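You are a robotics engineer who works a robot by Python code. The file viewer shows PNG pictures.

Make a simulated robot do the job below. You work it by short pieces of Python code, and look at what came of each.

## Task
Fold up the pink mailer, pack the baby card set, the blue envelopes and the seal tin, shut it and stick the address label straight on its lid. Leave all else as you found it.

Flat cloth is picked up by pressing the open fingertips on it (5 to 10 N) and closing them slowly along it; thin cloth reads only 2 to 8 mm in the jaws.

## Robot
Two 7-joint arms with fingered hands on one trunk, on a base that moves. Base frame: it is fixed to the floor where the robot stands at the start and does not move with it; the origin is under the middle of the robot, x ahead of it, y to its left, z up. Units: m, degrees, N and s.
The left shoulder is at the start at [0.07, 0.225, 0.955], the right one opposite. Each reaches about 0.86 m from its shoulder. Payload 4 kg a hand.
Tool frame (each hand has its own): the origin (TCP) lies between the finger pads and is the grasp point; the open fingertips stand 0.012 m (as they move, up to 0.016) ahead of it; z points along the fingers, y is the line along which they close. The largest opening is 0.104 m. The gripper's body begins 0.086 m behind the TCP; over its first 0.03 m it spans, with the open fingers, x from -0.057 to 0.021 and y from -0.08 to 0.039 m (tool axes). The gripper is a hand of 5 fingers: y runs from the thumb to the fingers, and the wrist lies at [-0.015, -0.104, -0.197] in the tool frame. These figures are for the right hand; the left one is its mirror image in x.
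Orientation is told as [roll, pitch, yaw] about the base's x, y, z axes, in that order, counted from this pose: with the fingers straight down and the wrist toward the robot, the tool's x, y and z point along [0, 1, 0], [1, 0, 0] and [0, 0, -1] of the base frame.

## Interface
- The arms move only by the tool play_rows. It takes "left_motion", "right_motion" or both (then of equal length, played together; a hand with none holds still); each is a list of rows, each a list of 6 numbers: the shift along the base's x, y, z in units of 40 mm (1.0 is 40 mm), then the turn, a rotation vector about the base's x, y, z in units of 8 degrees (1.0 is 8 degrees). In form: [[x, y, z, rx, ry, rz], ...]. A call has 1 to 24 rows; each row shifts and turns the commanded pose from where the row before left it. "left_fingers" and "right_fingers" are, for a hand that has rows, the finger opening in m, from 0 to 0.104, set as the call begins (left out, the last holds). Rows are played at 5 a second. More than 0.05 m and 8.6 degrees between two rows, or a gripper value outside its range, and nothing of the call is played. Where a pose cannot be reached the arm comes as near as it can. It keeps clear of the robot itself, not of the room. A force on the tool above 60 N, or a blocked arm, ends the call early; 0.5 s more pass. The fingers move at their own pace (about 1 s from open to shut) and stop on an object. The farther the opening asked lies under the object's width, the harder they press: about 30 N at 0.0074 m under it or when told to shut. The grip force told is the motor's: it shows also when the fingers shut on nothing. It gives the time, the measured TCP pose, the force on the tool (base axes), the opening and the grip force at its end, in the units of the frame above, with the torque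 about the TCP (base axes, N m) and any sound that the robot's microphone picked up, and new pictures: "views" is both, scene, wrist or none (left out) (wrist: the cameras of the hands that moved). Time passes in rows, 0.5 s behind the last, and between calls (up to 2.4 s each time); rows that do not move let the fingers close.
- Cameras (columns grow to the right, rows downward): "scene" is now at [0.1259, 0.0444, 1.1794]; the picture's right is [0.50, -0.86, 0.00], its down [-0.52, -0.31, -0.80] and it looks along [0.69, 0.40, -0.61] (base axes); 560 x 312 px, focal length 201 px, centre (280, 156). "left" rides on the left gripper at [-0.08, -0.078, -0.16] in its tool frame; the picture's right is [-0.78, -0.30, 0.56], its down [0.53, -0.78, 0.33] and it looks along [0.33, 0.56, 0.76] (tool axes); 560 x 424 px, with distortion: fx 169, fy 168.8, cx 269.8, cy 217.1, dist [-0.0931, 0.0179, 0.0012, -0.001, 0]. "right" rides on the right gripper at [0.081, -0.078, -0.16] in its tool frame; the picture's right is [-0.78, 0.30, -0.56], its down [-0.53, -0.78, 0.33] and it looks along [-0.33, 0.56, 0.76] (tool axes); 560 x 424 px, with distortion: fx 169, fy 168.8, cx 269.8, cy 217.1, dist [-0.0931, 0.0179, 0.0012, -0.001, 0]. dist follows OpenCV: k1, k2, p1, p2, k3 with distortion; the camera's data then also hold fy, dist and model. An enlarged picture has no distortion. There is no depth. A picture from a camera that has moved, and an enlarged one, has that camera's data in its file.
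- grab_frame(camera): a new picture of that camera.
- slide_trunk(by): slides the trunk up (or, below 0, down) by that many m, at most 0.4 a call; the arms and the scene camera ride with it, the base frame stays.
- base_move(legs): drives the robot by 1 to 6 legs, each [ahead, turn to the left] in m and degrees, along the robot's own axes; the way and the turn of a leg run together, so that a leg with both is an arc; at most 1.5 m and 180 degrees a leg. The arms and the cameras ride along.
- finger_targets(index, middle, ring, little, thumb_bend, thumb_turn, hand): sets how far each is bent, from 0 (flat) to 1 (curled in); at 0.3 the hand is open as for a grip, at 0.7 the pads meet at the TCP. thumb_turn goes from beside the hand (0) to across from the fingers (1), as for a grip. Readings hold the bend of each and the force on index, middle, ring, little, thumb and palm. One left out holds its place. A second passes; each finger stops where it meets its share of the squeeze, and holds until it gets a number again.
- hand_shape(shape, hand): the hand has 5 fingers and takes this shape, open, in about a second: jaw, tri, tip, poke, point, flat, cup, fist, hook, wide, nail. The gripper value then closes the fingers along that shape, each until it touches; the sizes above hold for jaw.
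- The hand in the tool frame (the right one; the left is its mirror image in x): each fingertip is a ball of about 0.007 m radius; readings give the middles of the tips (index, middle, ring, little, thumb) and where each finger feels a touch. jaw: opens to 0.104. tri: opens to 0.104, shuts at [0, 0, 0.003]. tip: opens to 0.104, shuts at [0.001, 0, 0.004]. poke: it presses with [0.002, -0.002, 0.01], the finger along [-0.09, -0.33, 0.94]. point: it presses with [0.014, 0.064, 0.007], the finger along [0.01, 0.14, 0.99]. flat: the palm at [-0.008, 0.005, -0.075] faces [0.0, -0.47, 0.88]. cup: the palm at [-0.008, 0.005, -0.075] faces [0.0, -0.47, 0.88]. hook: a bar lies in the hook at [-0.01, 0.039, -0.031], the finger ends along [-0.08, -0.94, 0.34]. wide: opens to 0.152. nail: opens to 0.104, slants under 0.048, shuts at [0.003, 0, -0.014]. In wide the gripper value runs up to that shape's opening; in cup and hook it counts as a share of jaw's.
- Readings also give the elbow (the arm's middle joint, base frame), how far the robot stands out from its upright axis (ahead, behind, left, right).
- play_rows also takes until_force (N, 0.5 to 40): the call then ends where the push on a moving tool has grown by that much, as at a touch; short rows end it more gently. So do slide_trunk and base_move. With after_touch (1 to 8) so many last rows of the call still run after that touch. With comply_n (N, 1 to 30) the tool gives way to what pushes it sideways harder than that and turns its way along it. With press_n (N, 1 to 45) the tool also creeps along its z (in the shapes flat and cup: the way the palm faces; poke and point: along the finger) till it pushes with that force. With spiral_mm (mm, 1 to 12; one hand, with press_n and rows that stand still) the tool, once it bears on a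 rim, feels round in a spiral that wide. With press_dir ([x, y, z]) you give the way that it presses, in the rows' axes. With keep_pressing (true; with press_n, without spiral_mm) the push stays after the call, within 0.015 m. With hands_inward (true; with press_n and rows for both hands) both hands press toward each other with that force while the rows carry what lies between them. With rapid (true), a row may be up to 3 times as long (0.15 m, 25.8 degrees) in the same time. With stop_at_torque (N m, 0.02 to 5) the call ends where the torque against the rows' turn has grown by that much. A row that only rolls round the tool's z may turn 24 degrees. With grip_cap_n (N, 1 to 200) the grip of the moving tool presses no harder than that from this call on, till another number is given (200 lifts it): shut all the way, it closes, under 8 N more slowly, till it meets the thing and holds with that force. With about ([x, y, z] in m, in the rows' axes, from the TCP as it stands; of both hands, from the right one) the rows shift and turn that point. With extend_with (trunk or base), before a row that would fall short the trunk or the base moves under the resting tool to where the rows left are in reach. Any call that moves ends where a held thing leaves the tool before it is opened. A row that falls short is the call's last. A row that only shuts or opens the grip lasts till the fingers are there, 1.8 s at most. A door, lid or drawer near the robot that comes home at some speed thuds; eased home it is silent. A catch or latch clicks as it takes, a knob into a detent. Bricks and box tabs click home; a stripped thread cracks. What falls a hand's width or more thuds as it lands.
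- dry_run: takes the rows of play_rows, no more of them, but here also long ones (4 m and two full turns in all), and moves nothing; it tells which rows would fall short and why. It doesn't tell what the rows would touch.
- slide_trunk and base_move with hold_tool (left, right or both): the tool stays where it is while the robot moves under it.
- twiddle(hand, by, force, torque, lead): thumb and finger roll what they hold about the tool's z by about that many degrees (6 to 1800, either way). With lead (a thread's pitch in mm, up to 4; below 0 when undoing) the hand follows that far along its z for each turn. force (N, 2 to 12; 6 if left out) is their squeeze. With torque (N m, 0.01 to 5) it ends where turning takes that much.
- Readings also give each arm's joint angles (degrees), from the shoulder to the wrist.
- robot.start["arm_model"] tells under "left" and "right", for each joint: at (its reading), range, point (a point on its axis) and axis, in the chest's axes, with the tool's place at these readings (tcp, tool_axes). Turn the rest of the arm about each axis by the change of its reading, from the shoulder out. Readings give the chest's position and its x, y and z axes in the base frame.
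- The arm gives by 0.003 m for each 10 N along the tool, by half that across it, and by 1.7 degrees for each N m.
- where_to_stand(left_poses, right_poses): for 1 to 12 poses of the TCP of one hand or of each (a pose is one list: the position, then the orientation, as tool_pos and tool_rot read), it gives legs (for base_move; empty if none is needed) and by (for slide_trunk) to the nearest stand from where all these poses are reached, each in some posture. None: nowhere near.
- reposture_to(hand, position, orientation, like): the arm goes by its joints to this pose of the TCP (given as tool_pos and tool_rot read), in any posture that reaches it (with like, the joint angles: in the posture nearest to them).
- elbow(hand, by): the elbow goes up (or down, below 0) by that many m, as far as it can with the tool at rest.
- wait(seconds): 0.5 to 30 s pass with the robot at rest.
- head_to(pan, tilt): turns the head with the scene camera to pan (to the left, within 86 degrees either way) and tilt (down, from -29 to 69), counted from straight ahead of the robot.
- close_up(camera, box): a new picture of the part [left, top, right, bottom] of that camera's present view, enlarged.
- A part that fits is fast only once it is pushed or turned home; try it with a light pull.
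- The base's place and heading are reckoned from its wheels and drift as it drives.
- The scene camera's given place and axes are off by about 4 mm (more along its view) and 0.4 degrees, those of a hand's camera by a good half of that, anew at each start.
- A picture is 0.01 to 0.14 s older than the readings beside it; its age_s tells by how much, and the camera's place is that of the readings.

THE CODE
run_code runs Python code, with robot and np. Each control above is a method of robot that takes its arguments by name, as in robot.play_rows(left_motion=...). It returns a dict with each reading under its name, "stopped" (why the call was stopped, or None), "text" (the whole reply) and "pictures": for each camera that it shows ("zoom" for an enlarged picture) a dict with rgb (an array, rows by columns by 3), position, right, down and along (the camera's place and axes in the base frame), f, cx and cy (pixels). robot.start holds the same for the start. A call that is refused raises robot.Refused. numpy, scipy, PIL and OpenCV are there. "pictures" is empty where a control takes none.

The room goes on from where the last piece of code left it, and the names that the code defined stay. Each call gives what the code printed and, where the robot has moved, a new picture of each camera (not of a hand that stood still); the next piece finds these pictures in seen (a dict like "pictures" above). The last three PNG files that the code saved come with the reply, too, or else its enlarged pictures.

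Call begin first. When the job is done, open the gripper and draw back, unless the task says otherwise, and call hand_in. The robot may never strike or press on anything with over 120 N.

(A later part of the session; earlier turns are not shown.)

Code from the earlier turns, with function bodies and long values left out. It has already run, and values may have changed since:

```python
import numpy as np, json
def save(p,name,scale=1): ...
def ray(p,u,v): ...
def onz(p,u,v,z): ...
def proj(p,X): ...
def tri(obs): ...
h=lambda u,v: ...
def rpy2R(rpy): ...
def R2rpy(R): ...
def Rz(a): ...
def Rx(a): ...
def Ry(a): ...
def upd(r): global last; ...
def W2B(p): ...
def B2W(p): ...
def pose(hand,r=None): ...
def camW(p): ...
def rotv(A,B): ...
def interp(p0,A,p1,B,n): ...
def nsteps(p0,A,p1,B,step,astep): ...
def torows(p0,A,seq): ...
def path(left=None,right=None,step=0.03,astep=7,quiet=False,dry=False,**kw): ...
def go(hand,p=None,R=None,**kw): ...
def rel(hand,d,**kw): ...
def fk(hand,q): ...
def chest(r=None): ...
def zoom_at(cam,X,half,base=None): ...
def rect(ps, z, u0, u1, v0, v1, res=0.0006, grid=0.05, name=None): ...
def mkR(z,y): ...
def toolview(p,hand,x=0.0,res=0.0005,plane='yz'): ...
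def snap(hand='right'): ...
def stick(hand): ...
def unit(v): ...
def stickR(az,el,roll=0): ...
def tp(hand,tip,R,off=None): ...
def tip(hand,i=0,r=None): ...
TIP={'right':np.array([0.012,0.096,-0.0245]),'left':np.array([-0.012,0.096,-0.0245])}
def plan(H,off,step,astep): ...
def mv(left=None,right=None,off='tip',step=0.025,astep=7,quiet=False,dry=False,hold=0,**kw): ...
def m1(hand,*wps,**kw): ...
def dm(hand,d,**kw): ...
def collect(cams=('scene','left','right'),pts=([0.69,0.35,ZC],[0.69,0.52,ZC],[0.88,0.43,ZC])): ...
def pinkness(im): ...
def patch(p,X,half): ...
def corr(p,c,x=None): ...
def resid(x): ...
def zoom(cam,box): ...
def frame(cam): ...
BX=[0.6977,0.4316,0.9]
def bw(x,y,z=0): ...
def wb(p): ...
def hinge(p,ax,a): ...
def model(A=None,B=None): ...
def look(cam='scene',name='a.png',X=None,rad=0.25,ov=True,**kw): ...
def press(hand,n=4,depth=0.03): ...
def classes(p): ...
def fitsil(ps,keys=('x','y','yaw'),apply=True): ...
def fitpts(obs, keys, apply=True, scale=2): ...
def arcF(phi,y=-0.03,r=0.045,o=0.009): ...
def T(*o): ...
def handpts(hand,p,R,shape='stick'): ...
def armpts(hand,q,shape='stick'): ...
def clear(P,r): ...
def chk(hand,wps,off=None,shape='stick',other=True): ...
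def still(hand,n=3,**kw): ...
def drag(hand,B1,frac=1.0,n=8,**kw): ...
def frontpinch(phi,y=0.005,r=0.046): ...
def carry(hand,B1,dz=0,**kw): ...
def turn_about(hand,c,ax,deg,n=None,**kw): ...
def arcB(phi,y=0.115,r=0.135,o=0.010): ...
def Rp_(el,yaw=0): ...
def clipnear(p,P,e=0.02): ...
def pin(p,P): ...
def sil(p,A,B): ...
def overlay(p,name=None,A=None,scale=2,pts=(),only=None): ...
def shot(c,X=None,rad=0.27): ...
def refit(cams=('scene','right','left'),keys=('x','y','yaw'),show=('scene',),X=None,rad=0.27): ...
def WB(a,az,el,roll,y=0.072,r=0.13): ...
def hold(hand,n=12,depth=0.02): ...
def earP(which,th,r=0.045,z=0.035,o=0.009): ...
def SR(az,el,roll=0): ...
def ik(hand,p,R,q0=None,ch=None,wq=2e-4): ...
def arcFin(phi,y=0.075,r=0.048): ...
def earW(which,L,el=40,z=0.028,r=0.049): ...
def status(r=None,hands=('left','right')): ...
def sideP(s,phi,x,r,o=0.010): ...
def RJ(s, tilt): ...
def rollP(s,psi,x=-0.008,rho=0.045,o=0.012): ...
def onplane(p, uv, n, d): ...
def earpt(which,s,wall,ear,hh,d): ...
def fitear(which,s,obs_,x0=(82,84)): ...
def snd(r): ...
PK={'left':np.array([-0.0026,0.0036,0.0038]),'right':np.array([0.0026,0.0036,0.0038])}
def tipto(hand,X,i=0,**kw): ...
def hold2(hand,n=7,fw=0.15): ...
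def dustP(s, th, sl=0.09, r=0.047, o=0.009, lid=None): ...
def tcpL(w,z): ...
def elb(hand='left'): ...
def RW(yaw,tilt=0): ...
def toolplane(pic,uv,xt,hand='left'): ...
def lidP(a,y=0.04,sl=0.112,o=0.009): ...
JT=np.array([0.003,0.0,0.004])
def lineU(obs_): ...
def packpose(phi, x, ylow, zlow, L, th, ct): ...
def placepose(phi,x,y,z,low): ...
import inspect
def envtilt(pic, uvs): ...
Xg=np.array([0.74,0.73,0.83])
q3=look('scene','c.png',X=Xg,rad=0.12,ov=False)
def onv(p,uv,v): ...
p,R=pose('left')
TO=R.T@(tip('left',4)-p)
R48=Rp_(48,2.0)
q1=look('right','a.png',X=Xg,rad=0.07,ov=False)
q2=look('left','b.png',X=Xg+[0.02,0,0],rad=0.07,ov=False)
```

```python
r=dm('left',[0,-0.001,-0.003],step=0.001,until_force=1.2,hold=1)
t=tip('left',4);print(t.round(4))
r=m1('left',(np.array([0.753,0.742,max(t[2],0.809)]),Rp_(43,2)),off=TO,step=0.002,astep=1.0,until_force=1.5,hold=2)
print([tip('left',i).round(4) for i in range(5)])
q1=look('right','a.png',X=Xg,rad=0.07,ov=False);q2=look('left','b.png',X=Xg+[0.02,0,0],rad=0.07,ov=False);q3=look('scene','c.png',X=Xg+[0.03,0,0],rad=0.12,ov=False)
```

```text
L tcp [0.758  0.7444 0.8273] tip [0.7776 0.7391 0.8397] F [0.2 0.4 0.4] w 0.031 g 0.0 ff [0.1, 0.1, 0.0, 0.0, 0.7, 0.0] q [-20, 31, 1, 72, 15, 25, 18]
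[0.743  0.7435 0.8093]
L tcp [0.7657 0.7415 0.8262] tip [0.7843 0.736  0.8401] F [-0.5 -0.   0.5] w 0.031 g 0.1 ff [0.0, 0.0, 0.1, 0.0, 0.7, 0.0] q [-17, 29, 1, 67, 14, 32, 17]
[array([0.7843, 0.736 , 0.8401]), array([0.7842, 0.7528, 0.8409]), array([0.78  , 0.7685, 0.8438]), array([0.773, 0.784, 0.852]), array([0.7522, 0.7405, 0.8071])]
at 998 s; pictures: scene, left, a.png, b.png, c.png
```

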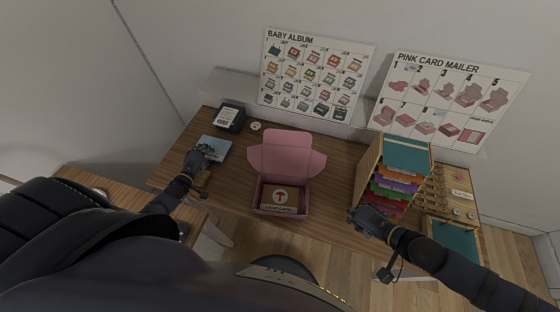

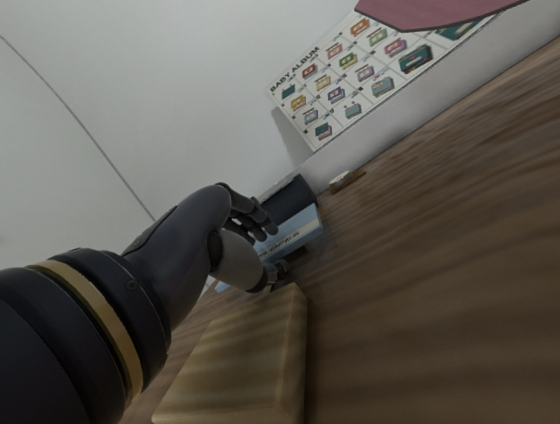

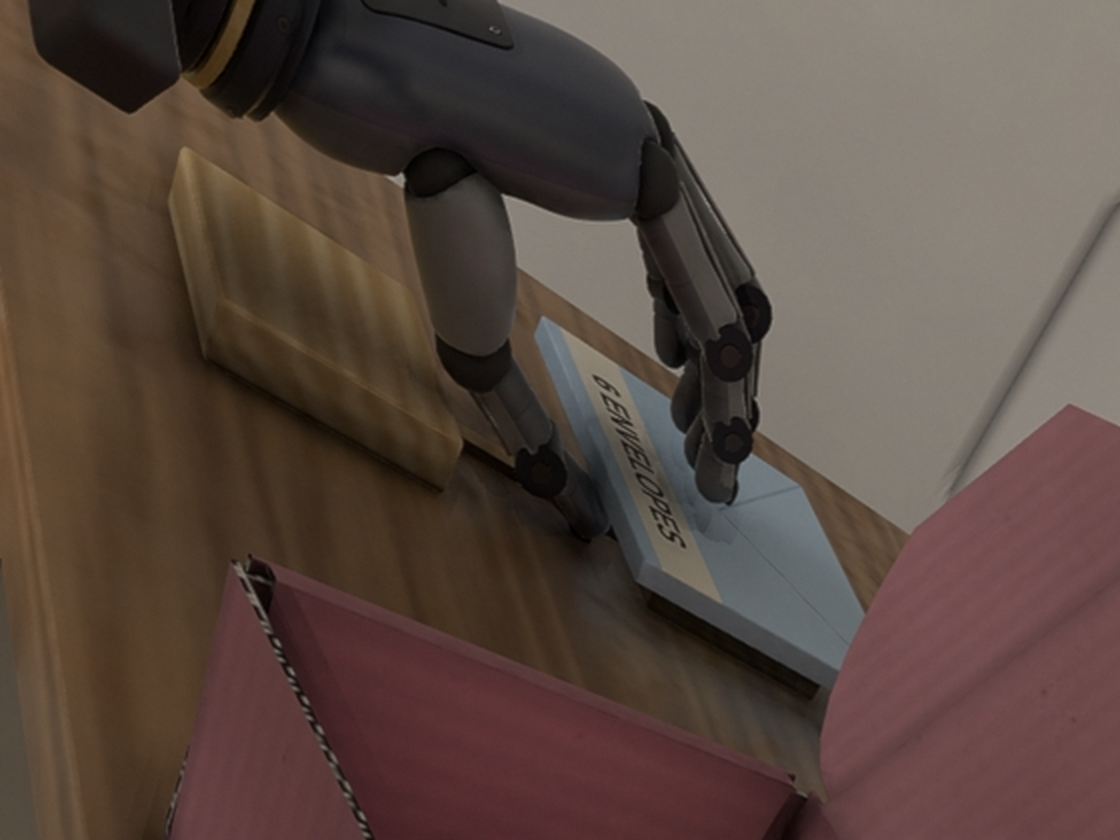

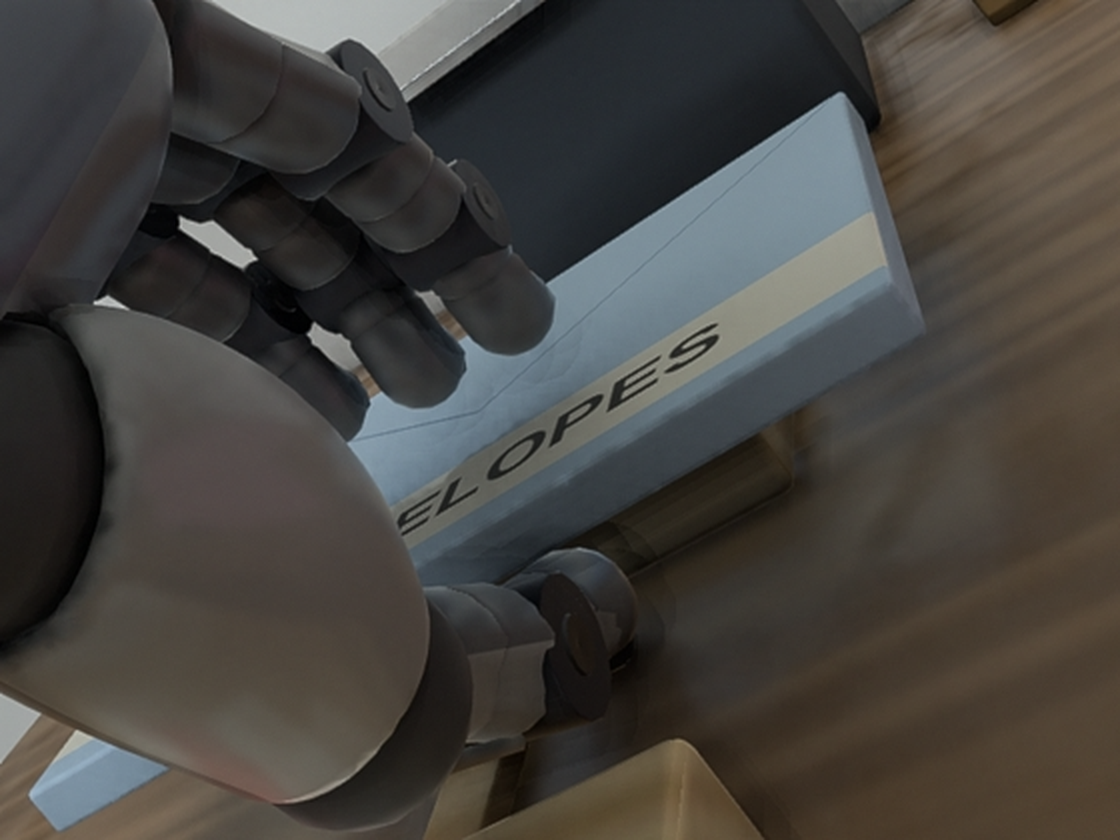

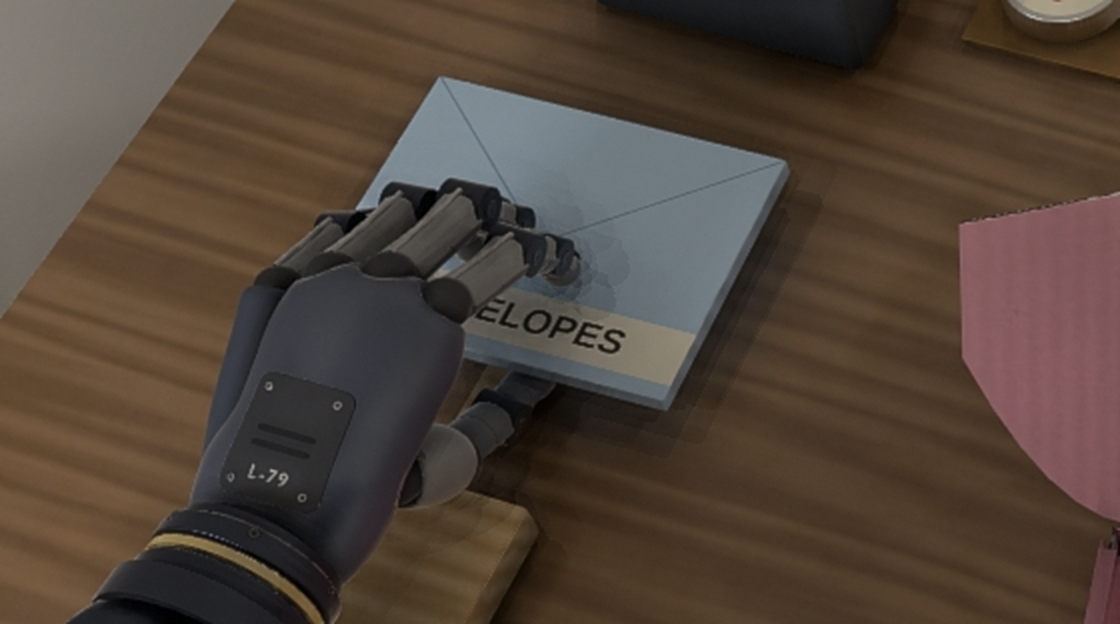

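```python
r=dm('left',[0.004,0,0.0005],step=0.002,until_force=1.5,hold=1)
r=still('left',6,left_fingers=0.0,grip_cap_n=10)
print([tip('left',i).round(4) for i in range(5)],snd(r))
q1=look('right','a.png',X=Xg,rad=0.07,ov=False);q2=look('left','b.png',X=Xg+[0.02,0,0],rad=0.07,ov=False);q3=look('scene','c.png',X=Xg+[0.03,0,0],rad=0.12,ov=False)
```

```text
L tcp [0.771  0.7412 0.8284] tip [0.7896 0.7358 0.8423] F [-0.3 -0.6  0.2] w 0.0312 g 0.0 ff [0.0, 0.0, 0.0, 0.0, 0.1, 0.0] q [-16, 29, 1, 67, 14, 32, 17]
L tcp [0.7698 0.7406 0.8296] tip [0.7808 0.7345 0.8359] F [-0.2 -0.3  1.1] w 0.0128 g 10.1 ff [3.8, 4.7, 2.8, 0.0, 9.4, 0.0] q [-16, 29, 1, 67, 14, 32, 17]
[array([0.7808, 0.7345, 0.8359]), array([0.7818, 0.7514, 0.8373]), array([0.7758, 0.7678, 0.8378]), array([0.7663, 0.7818, 0.8452]), array([0.7634, 0.7404, 0.8179])] []
at 1001 s; pictures: scene, left, a.png, b.png, c.png
```

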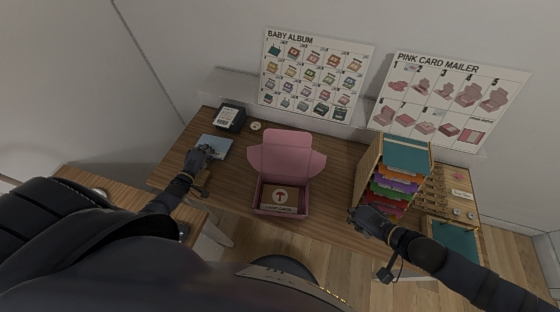

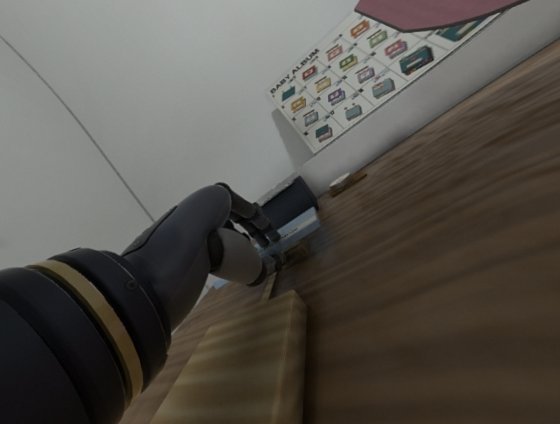

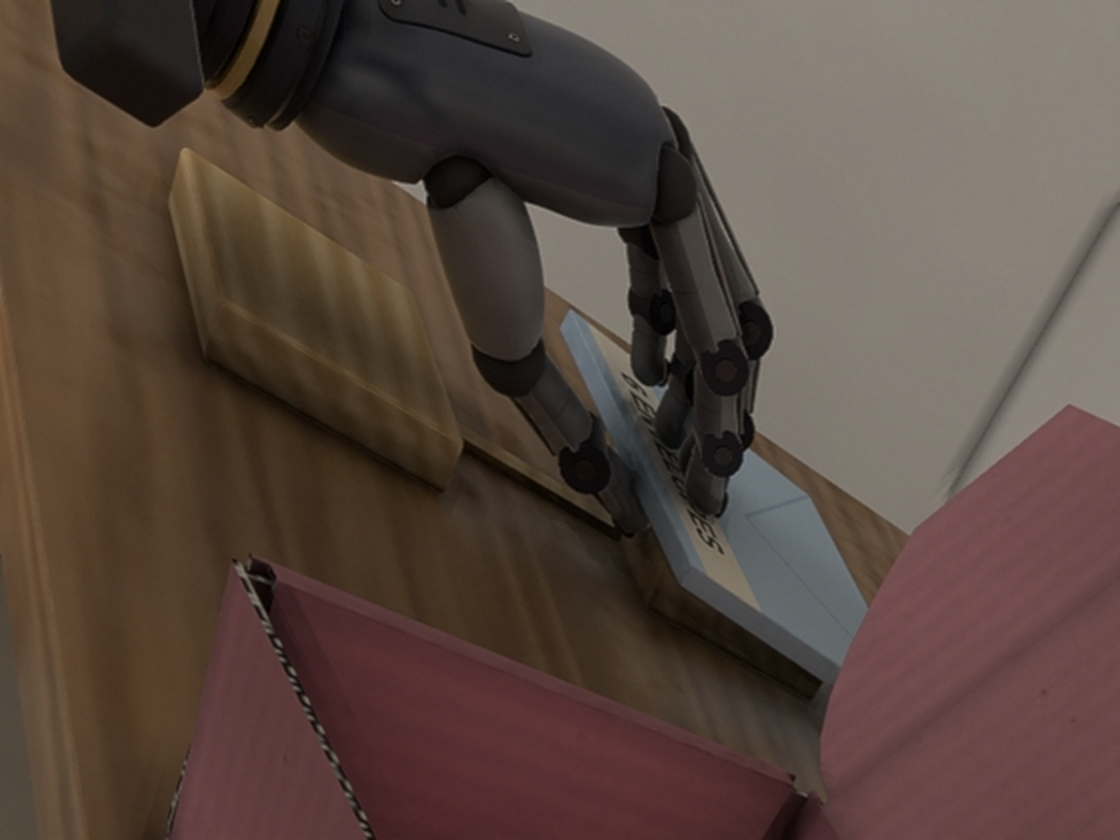

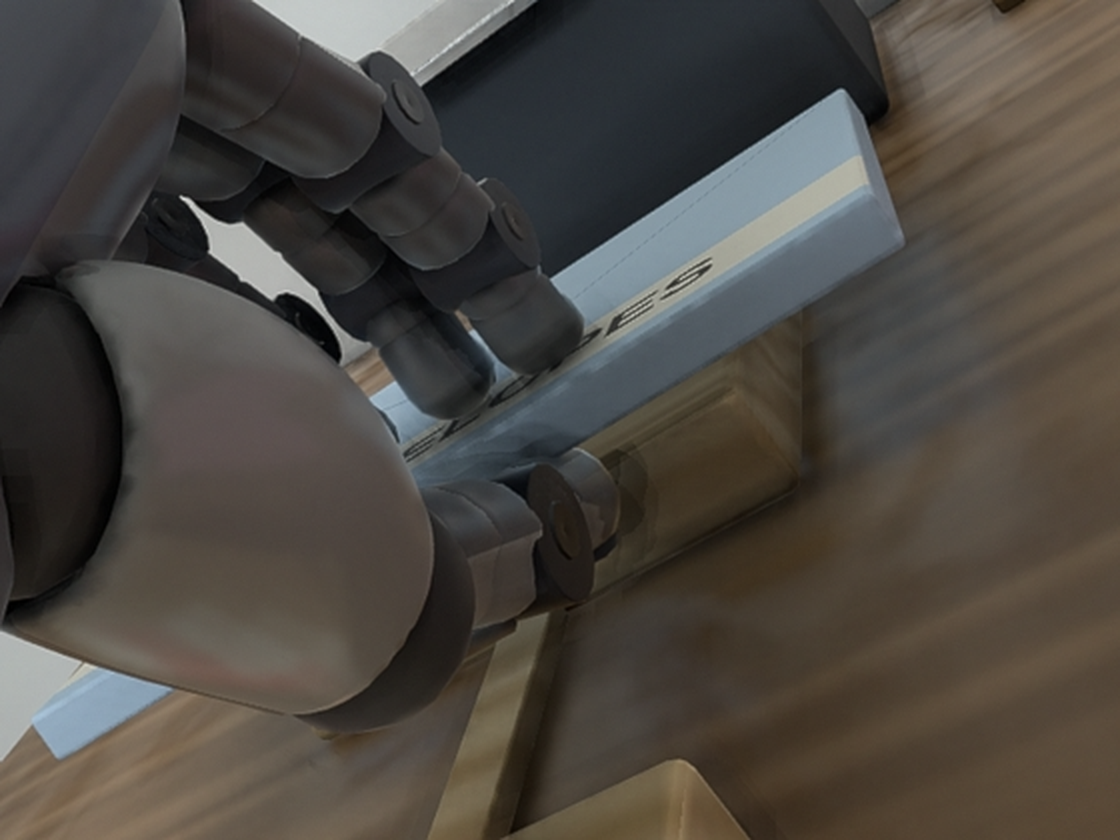

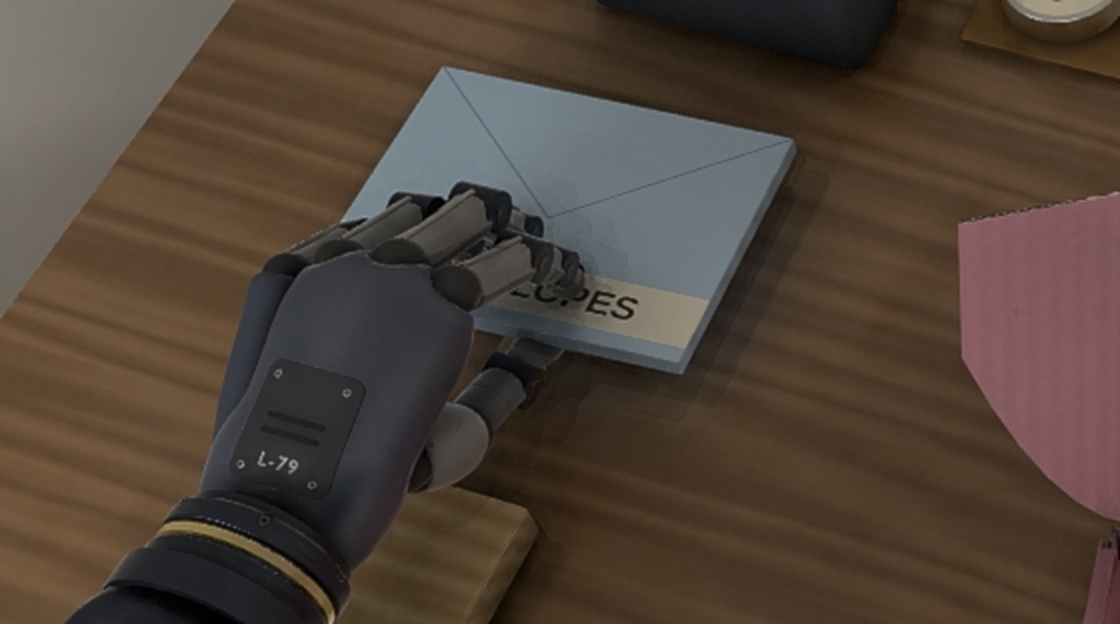

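```python
p,R=pose('left')
r=m1('left',p+[0.002,0,0.012],p+[0.006,0,0.028],off='tcp',step=0.004,hold=2)
print([tip('left',i).round(4) for i in range(5)],snd(r))
Xg=pose('left')[0]+[0.02,0,-0.01]
q1=look('right','a.png',X=Xg,rad=0.07,ov=False);q2=look('left','b.png',X=Xg,rad=0.09,ov=False);q3=look('scene','c.png',X=Xg,rad=0.12,ov=False)
```

```text
L tcp [0.7779 0.7417 0.8576] tip [0.7878 0.7352 0.863 ] F [ 0.4  0.4 -0.2] w 0.0103 g 9.7 ff [2.9, 1.8, 0.6, 0.1, 5.3, 0.0] q [-19, 31, 3, 74, 15, 26, 17]
[array([0.7878, 0.7352, 0.863 ]), array([0.7863, 0.7531, 0.8631]), array([0.783 , 0.7685, 0.865 ]), array([0.7742, 0.784 , 0.8723]), array([0.773 , 0.7417, 0.8491])] []
at 1003 s; pictures: scene, left, a.png, b.png, c.png
```

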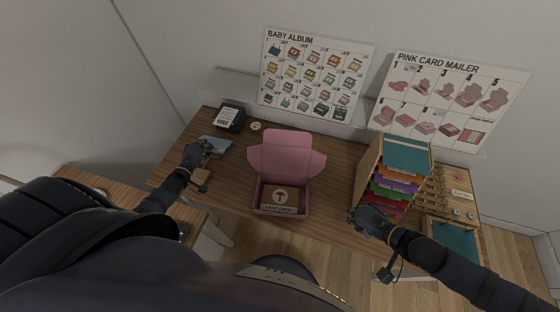

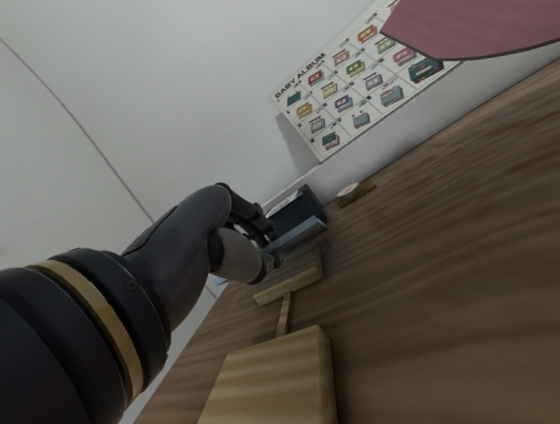

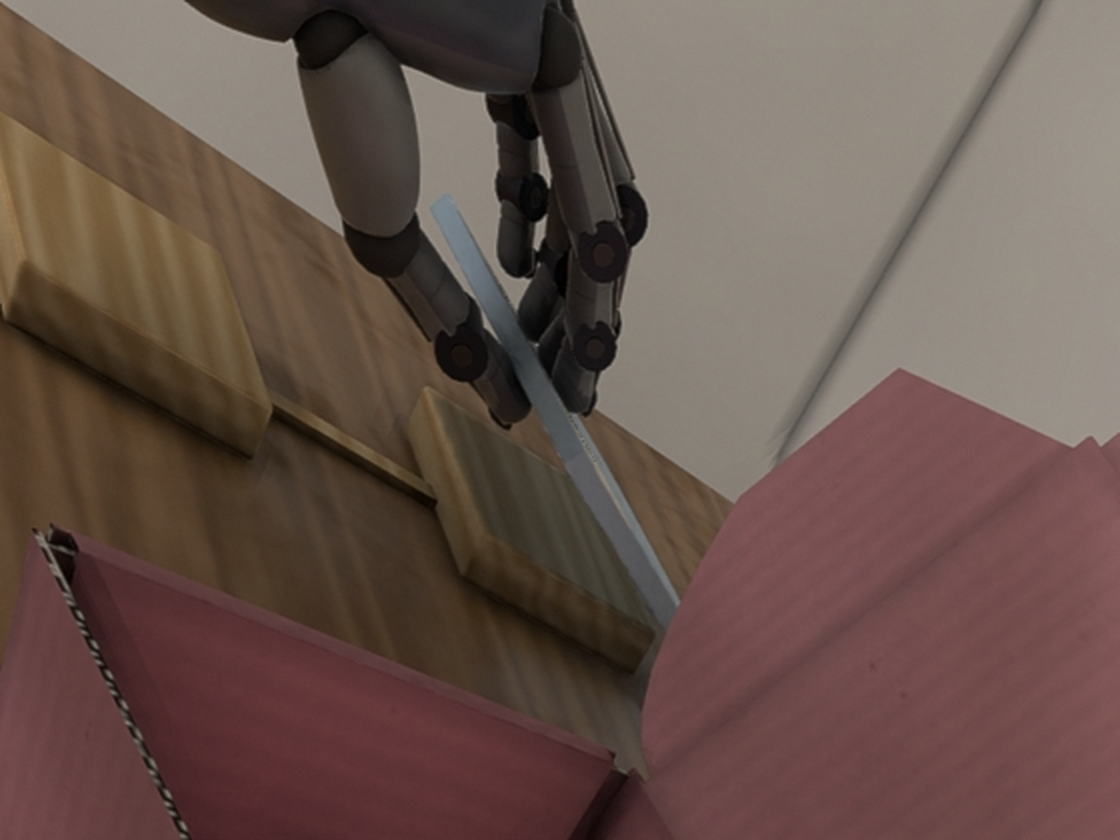

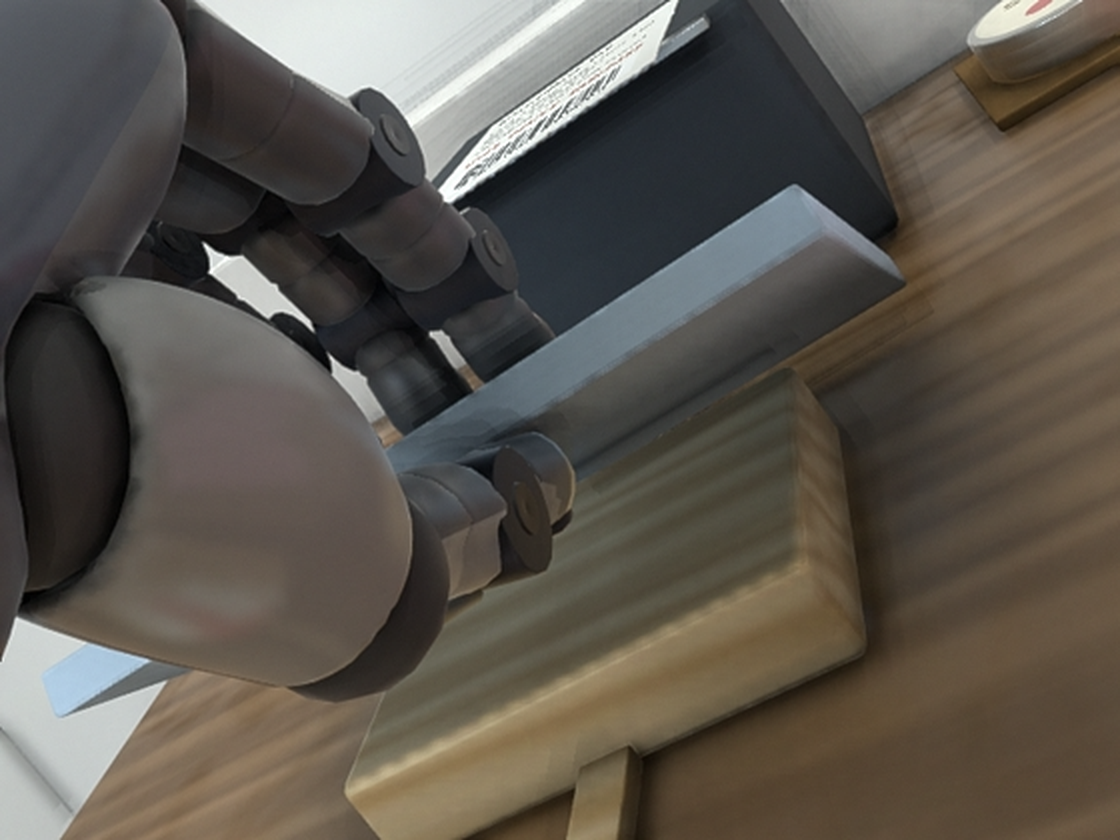

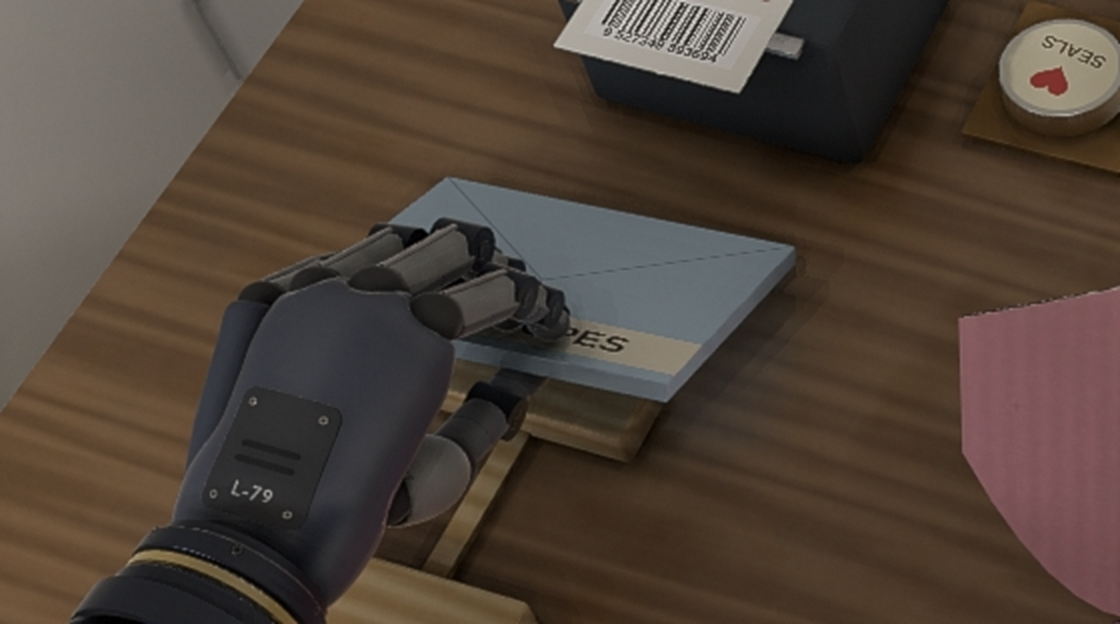

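```python
p,R=pose('left')
r=m1('left',p+[0.004,0,0.014],p+[0.010,0,0.030],p+[0.010,0,0.048],off='tcp',step=0.004,hold=3,left_fingers=0.0,grip_cap_n=16)
print([tip('left',i).round(4) for i in range(5)],snd(r))
Xg=pose('left')[0]+[0.02,0,-0.02]
q1=look('right','a.png',X=Xg,rad=0.07,ov=False);q2=look('left','b.png',X=Xg,rad=0.11,ov=False);q3=look('scene','c.png',X=Xg,rad=0.12,ov=False)
```

```text
L tcp [0.7865 0.7426 0.9041] tip [0.796  0.7358 0.9079] F [-0.3  0.2 -0.2] w 0.0056 g 16.2 ff [7.5, 4.2, 0.9, 0.1, 13.0, 0.0] q [-22, 32, 7, 85, 17, 18, 18]
[array([0.796 , 0.7358, 0.9079]), array([0.7932, 0.7538, 0.9086]), array([0.7905, 0.7693, 0.9109]), array([0.7815, 0.7844, 0.9183]), array([0.7825, 0.7422, 0.8957])] []
at 1007 s; pictures: scene, left, a.png, b.png, c.png
```

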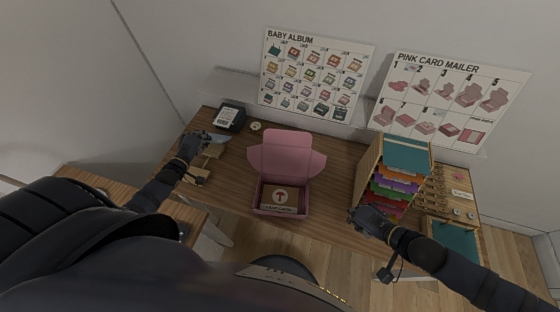

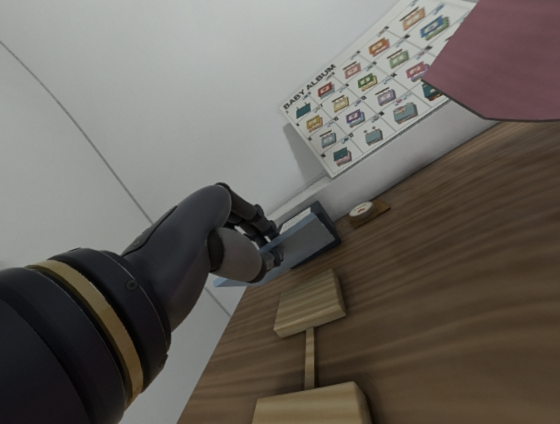

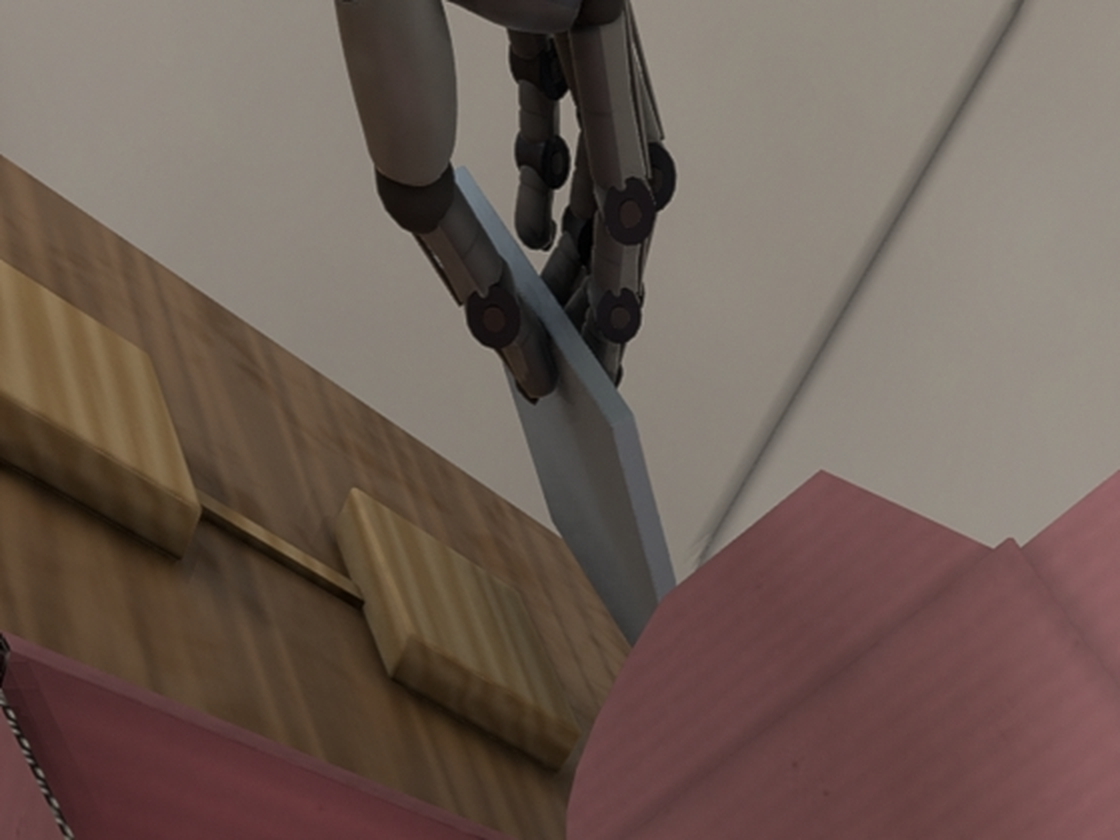

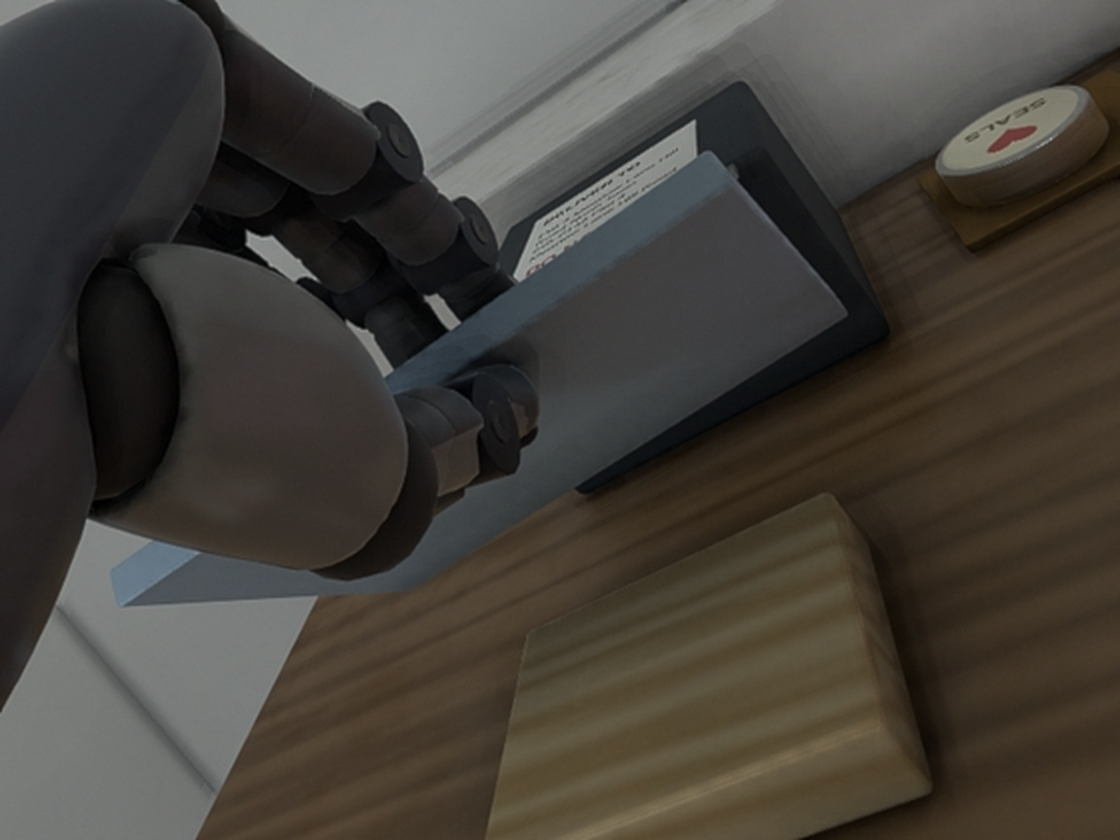

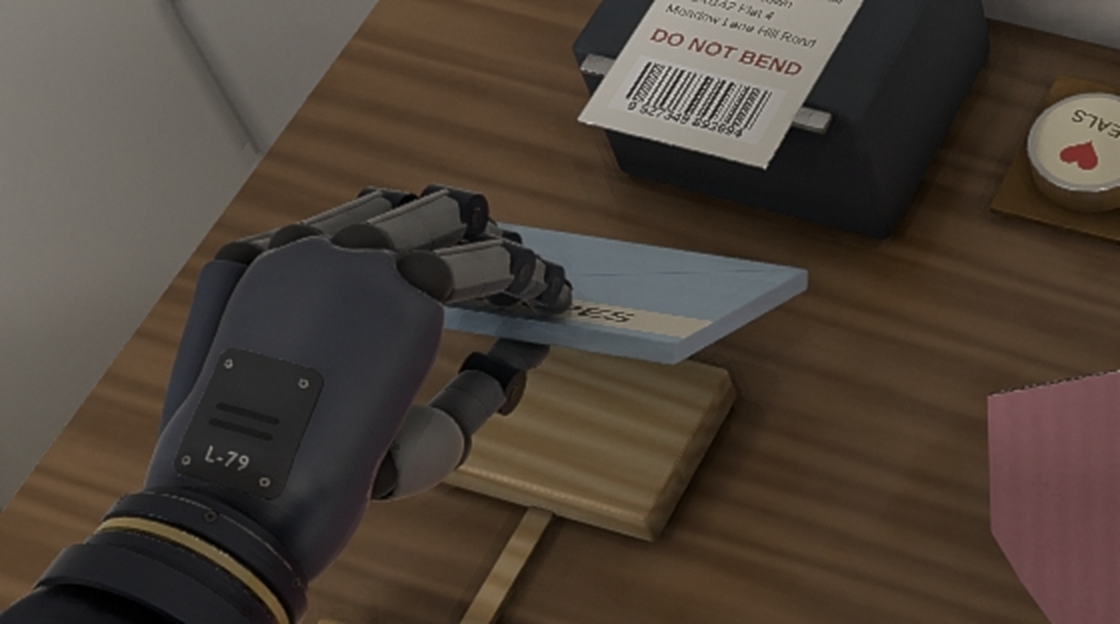

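```python
from scipy.optimize import least_squares
from scipy.spatial.transform import Rotation as Rot
def fitbox(obs,size,x0):
    def f(x):
        R_=Rot.from_rotvec(x[3:]).as_matrix();out=[]
        for pic,sg,uv in obs:
            X=x[:3]+R_@(np.array(sg)*size/2);o,d=ray(pic,*h(*uv));d=d/np.linalg.norm(d);e=(X-o)-((X-o)@d)*d;out+=list(e)
        return np.array(out)
    s=least_squares(f,x0);print('res',np.linalg.norm(s.fun.reshape(-1,3),axis=1).round(4));return s.x[:3],Rot.from_rotvec(s.x[3:]).as_matrix()
ES=np.array([0.110,0.145,0.007])
obs=[(q2,(-1,-1,1),(711,149)),(q2,(-1,-1,-1),(733,179)),(q2,(1,-1,-1),(847,314)),(q2,(-1,1,1),(110,570)),(q2,(-1,1,-1),(121,606)),
(q1,(-1,-1,1),(633,414)),(q1,(-1,-1,-1),(612,424)),(q1,(-1,1,1),(465,167)),
(q3,(-1,-1,1),(675,343)),(q3,(-1,-1,-1),(676,364)),(q3,(1,-1,1),(806,269)),(q3,(1,-1,-1),(807,287))]
ec,eR=fitbox(obs,ES,[0.82,0.757,0.875,0,0.75,0])
p,R=pose('left');EC=R.T@(ec-p);ER=R.T@eR
print(ec.round(4),Rot.from_matrix(eR).as_euler('xyz',degrees=True).round(1),EC.round(4),ER.round(3))
for i in (0,1,2,4): print(i,(eR.T@(tip('left',i)-ec)).round(4))
```

```text
res [0.0005 0.0007 0.0005 0.0012 0.0016 0.0007 0.0008 0.0006 0.0004 0.0002
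 0.0011 0.0006]
[0.8213 0.7598 0.8769] [-2.2 38.2  5.5] [0.016  0.004  0.0444] [[ 0.048  0.996  0.078]
 [ 0.079 -0.082  0.994]
 [ 0.996 -0.042 -0.082]]
0 [-0.0407 -0.0217  0.0065]
1 [-0.042  -0.0036  0.0071]
2 [-0.0443  0.0121  0.0087]
4 [-0.0433 -0.0134 -0.0107]
at 1007 s; pictures: none, as the robot has not moved
```

```python
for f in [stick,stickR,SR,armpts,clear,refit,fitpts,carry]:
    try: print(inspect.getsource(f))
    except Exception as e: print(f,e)
print(TIP,PK,JT)
p,R=pose('right');print([ (R.T@(tip('right',i)-p)).round(4) for i in range(5)])
look('scene','a.png',X=p+[-0.03,-0.03,0.03],rad=0.16,ov=False);look('left','b.png',X=p+[-0.03,-0.03,0.03],rad=0.16,ov=False)
```

```text
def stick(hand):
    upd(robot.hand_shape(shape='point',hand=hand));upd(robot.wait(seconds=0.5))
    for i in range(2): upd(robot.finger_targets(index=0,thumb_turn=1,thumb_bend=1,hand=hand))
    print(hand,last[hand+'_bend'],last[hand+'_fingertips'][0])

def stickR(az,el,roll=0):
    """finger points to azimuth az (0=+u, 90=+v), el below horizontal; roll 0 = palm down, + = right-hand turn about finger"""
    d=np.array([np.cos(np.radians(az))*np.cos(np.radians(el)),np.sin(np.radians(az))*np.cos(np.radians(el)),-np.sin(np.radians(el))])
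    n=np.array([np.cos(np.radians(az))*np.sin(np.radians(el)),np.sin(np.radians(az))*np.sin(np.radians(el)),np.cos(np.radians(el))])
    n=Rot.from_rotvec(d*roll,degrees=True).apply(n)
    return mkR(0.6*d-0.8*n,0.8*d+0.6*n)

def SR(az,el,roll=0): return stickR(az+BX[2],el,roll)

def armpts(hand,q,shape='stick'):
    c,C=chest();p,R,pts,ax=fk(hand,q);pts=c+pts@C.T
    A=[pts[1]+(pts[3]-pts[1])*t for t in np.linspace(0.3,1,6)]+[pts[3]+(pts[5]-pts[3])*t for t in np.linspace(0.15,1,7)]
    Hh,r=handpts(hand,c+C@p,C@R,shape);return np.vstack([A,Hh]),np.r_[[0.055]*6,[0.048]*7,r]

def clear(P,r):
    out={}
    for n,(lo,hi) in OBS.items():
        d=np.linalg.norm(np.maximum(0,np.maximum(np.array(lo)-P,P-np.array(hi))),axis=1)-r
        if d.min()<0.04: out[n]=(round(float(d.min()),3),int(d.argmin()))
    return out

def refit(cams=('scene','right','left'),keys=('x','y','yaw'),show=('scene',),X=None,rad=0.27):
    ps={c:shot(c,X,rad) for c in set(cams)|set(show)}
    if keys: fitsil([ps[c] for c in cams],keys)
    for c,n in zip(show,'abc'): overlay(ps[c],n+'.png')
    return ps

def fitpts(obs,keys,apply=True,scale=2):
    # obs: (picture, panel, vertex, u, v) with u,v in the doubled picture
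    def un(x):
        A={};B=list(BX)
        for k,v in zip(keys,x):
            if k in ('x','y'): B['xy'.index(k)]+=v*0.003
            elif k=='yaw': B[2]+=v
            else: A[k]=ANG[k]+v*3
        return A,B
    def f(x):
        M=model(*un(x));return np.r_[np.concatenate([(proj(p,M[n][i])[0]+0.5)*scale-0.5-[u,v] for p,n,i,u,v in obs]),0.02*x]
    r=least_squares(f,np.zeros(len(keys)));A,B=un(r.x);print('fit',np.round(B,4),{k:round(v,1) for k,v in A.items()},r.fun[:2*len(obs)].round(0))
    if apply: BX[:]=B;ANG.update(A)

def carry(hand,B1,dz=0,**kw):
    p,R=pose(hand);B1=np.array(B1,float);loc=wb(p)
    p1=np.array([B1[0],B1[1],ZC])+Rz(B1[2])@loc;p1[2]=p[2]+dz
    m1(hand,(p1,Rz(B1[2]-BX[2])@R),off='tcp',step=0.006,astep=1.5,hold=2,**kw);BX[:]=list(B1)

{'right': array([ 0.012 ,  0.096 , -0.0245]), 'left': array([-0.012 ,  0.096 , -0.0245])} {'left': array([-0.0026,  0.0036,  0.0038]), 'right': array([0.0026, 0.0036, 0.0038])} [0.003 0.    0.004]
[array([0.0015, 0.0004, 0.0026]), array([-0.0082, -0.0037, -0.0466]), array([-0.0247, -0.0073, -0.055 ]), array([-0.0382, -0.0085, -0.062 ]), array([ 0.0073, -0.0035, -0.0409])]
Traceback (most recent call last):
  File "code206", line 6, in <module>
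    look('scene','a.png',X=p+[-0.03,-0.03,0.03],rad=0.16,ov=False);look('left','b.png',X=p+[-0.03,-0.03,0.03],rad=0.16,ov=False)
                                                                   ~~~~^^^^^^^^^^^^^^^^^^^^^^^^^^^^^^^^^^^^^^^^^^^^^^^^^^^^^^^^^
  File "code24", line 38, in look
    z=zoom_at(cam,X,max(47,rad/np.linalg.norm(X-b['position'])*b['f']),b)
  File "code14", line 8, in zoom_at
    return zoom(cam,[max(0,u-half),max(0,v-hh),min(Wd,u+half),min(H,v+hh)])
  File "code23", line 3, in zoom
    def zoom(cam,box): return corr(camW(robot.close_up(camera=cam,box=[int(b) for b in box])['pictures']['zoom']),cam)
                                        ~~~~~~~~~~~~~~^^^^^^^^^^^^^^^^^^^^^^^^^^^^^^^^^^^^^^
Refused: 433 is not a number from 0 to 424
at 1007 s; pictures: a.png
```

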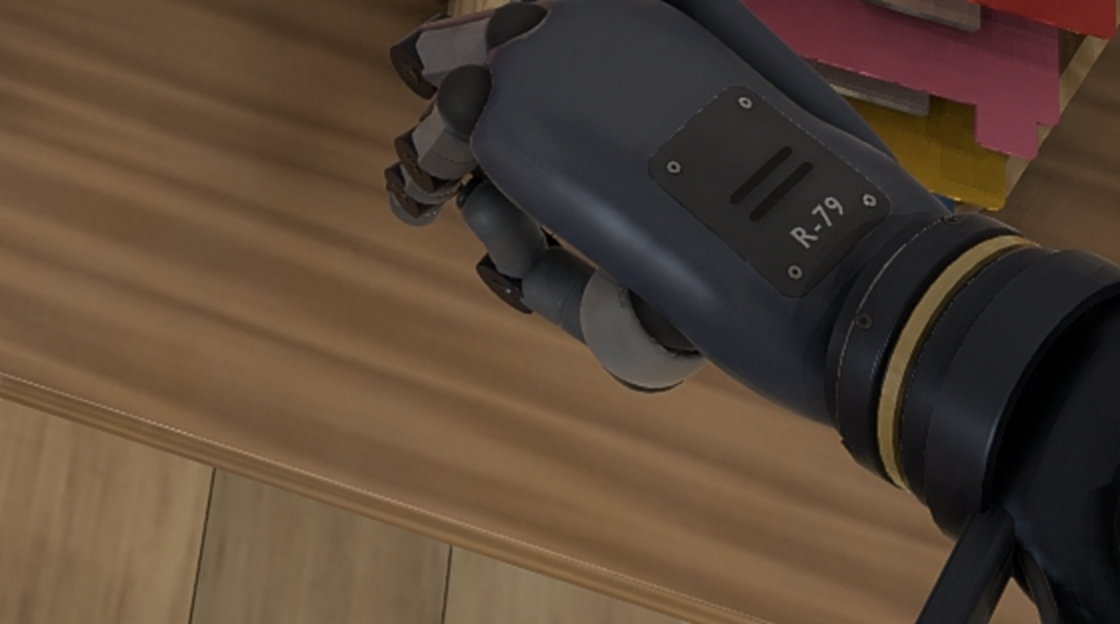

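```python
Rk=Rp_(80,BX[2]+45)
W=[(bw(-0.02,-0.13,0.115),Rk),(bw(-0.015,-0.01,0.10),Rk),(bw(-0.008,0.0,0.03),Rk)]
chk('right',W,off=PK['right'],shape='x')
r=m1('right',*W,off=PK['right'],step=0.02)
r=dm('right',[0,0,-0.012],step=0.002,until_force=1.5)
print(wb(tip('right',0)).round(4))
s0=look('scene','a.png',rad=0.14,ov=False);r0=look('right','b.png',rad=0.14,ov=False)
```

```text
[0.694 0.266 0.916] [37, 43, -80, 114, 27, -36, 23] err 0.000 0.0 {} other 0.354
[0.674 0.385 0.902] [32, 22, -80, 106, 15, -47, 29] err 0.000 0.0 {} other 0.233
[0.679 0.396 0.832] [29, 18, -82, 92, 11, -36, 28] err 0.000 0.0 {} other 0.226
R tcp [0.6785 0.3904 0.8325] tip [0.6777 0.3919 0.83  ] F [ 0.5  0.2 -1. ] w 0.0001 g 0.1 ff [0.0, 0.0, 0.1, 0.1, 0.1, 0.0] q [28, 18, -81, 92, 11, -36, 27]
R tcp [0.6785 0.3911 0.8257] tip [0.6757 0.3921 0.8226] F [-0.7  0.4 -0.1] w 0.0001 g 0.1 ff [0.1, 0.0, 0.0, 0.0, 0.0, 0.1] q [27, 18, -81, 90, 11, -35, 27]
  >> stopped in row 6 (right hand): the force on the tool changed by as much as was asked; the commanded pose now lies on the row's line, as far along as the tool got ["stopped in row 6 (right hand): the force on the tool changed by as much as was asked; the commanded pose now lies on the row's line, as far along as the tool got"]
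[-0.0122 -0.0031  0.0211]
at 1012 s; pictures: scene, right, a.png, b.png
```

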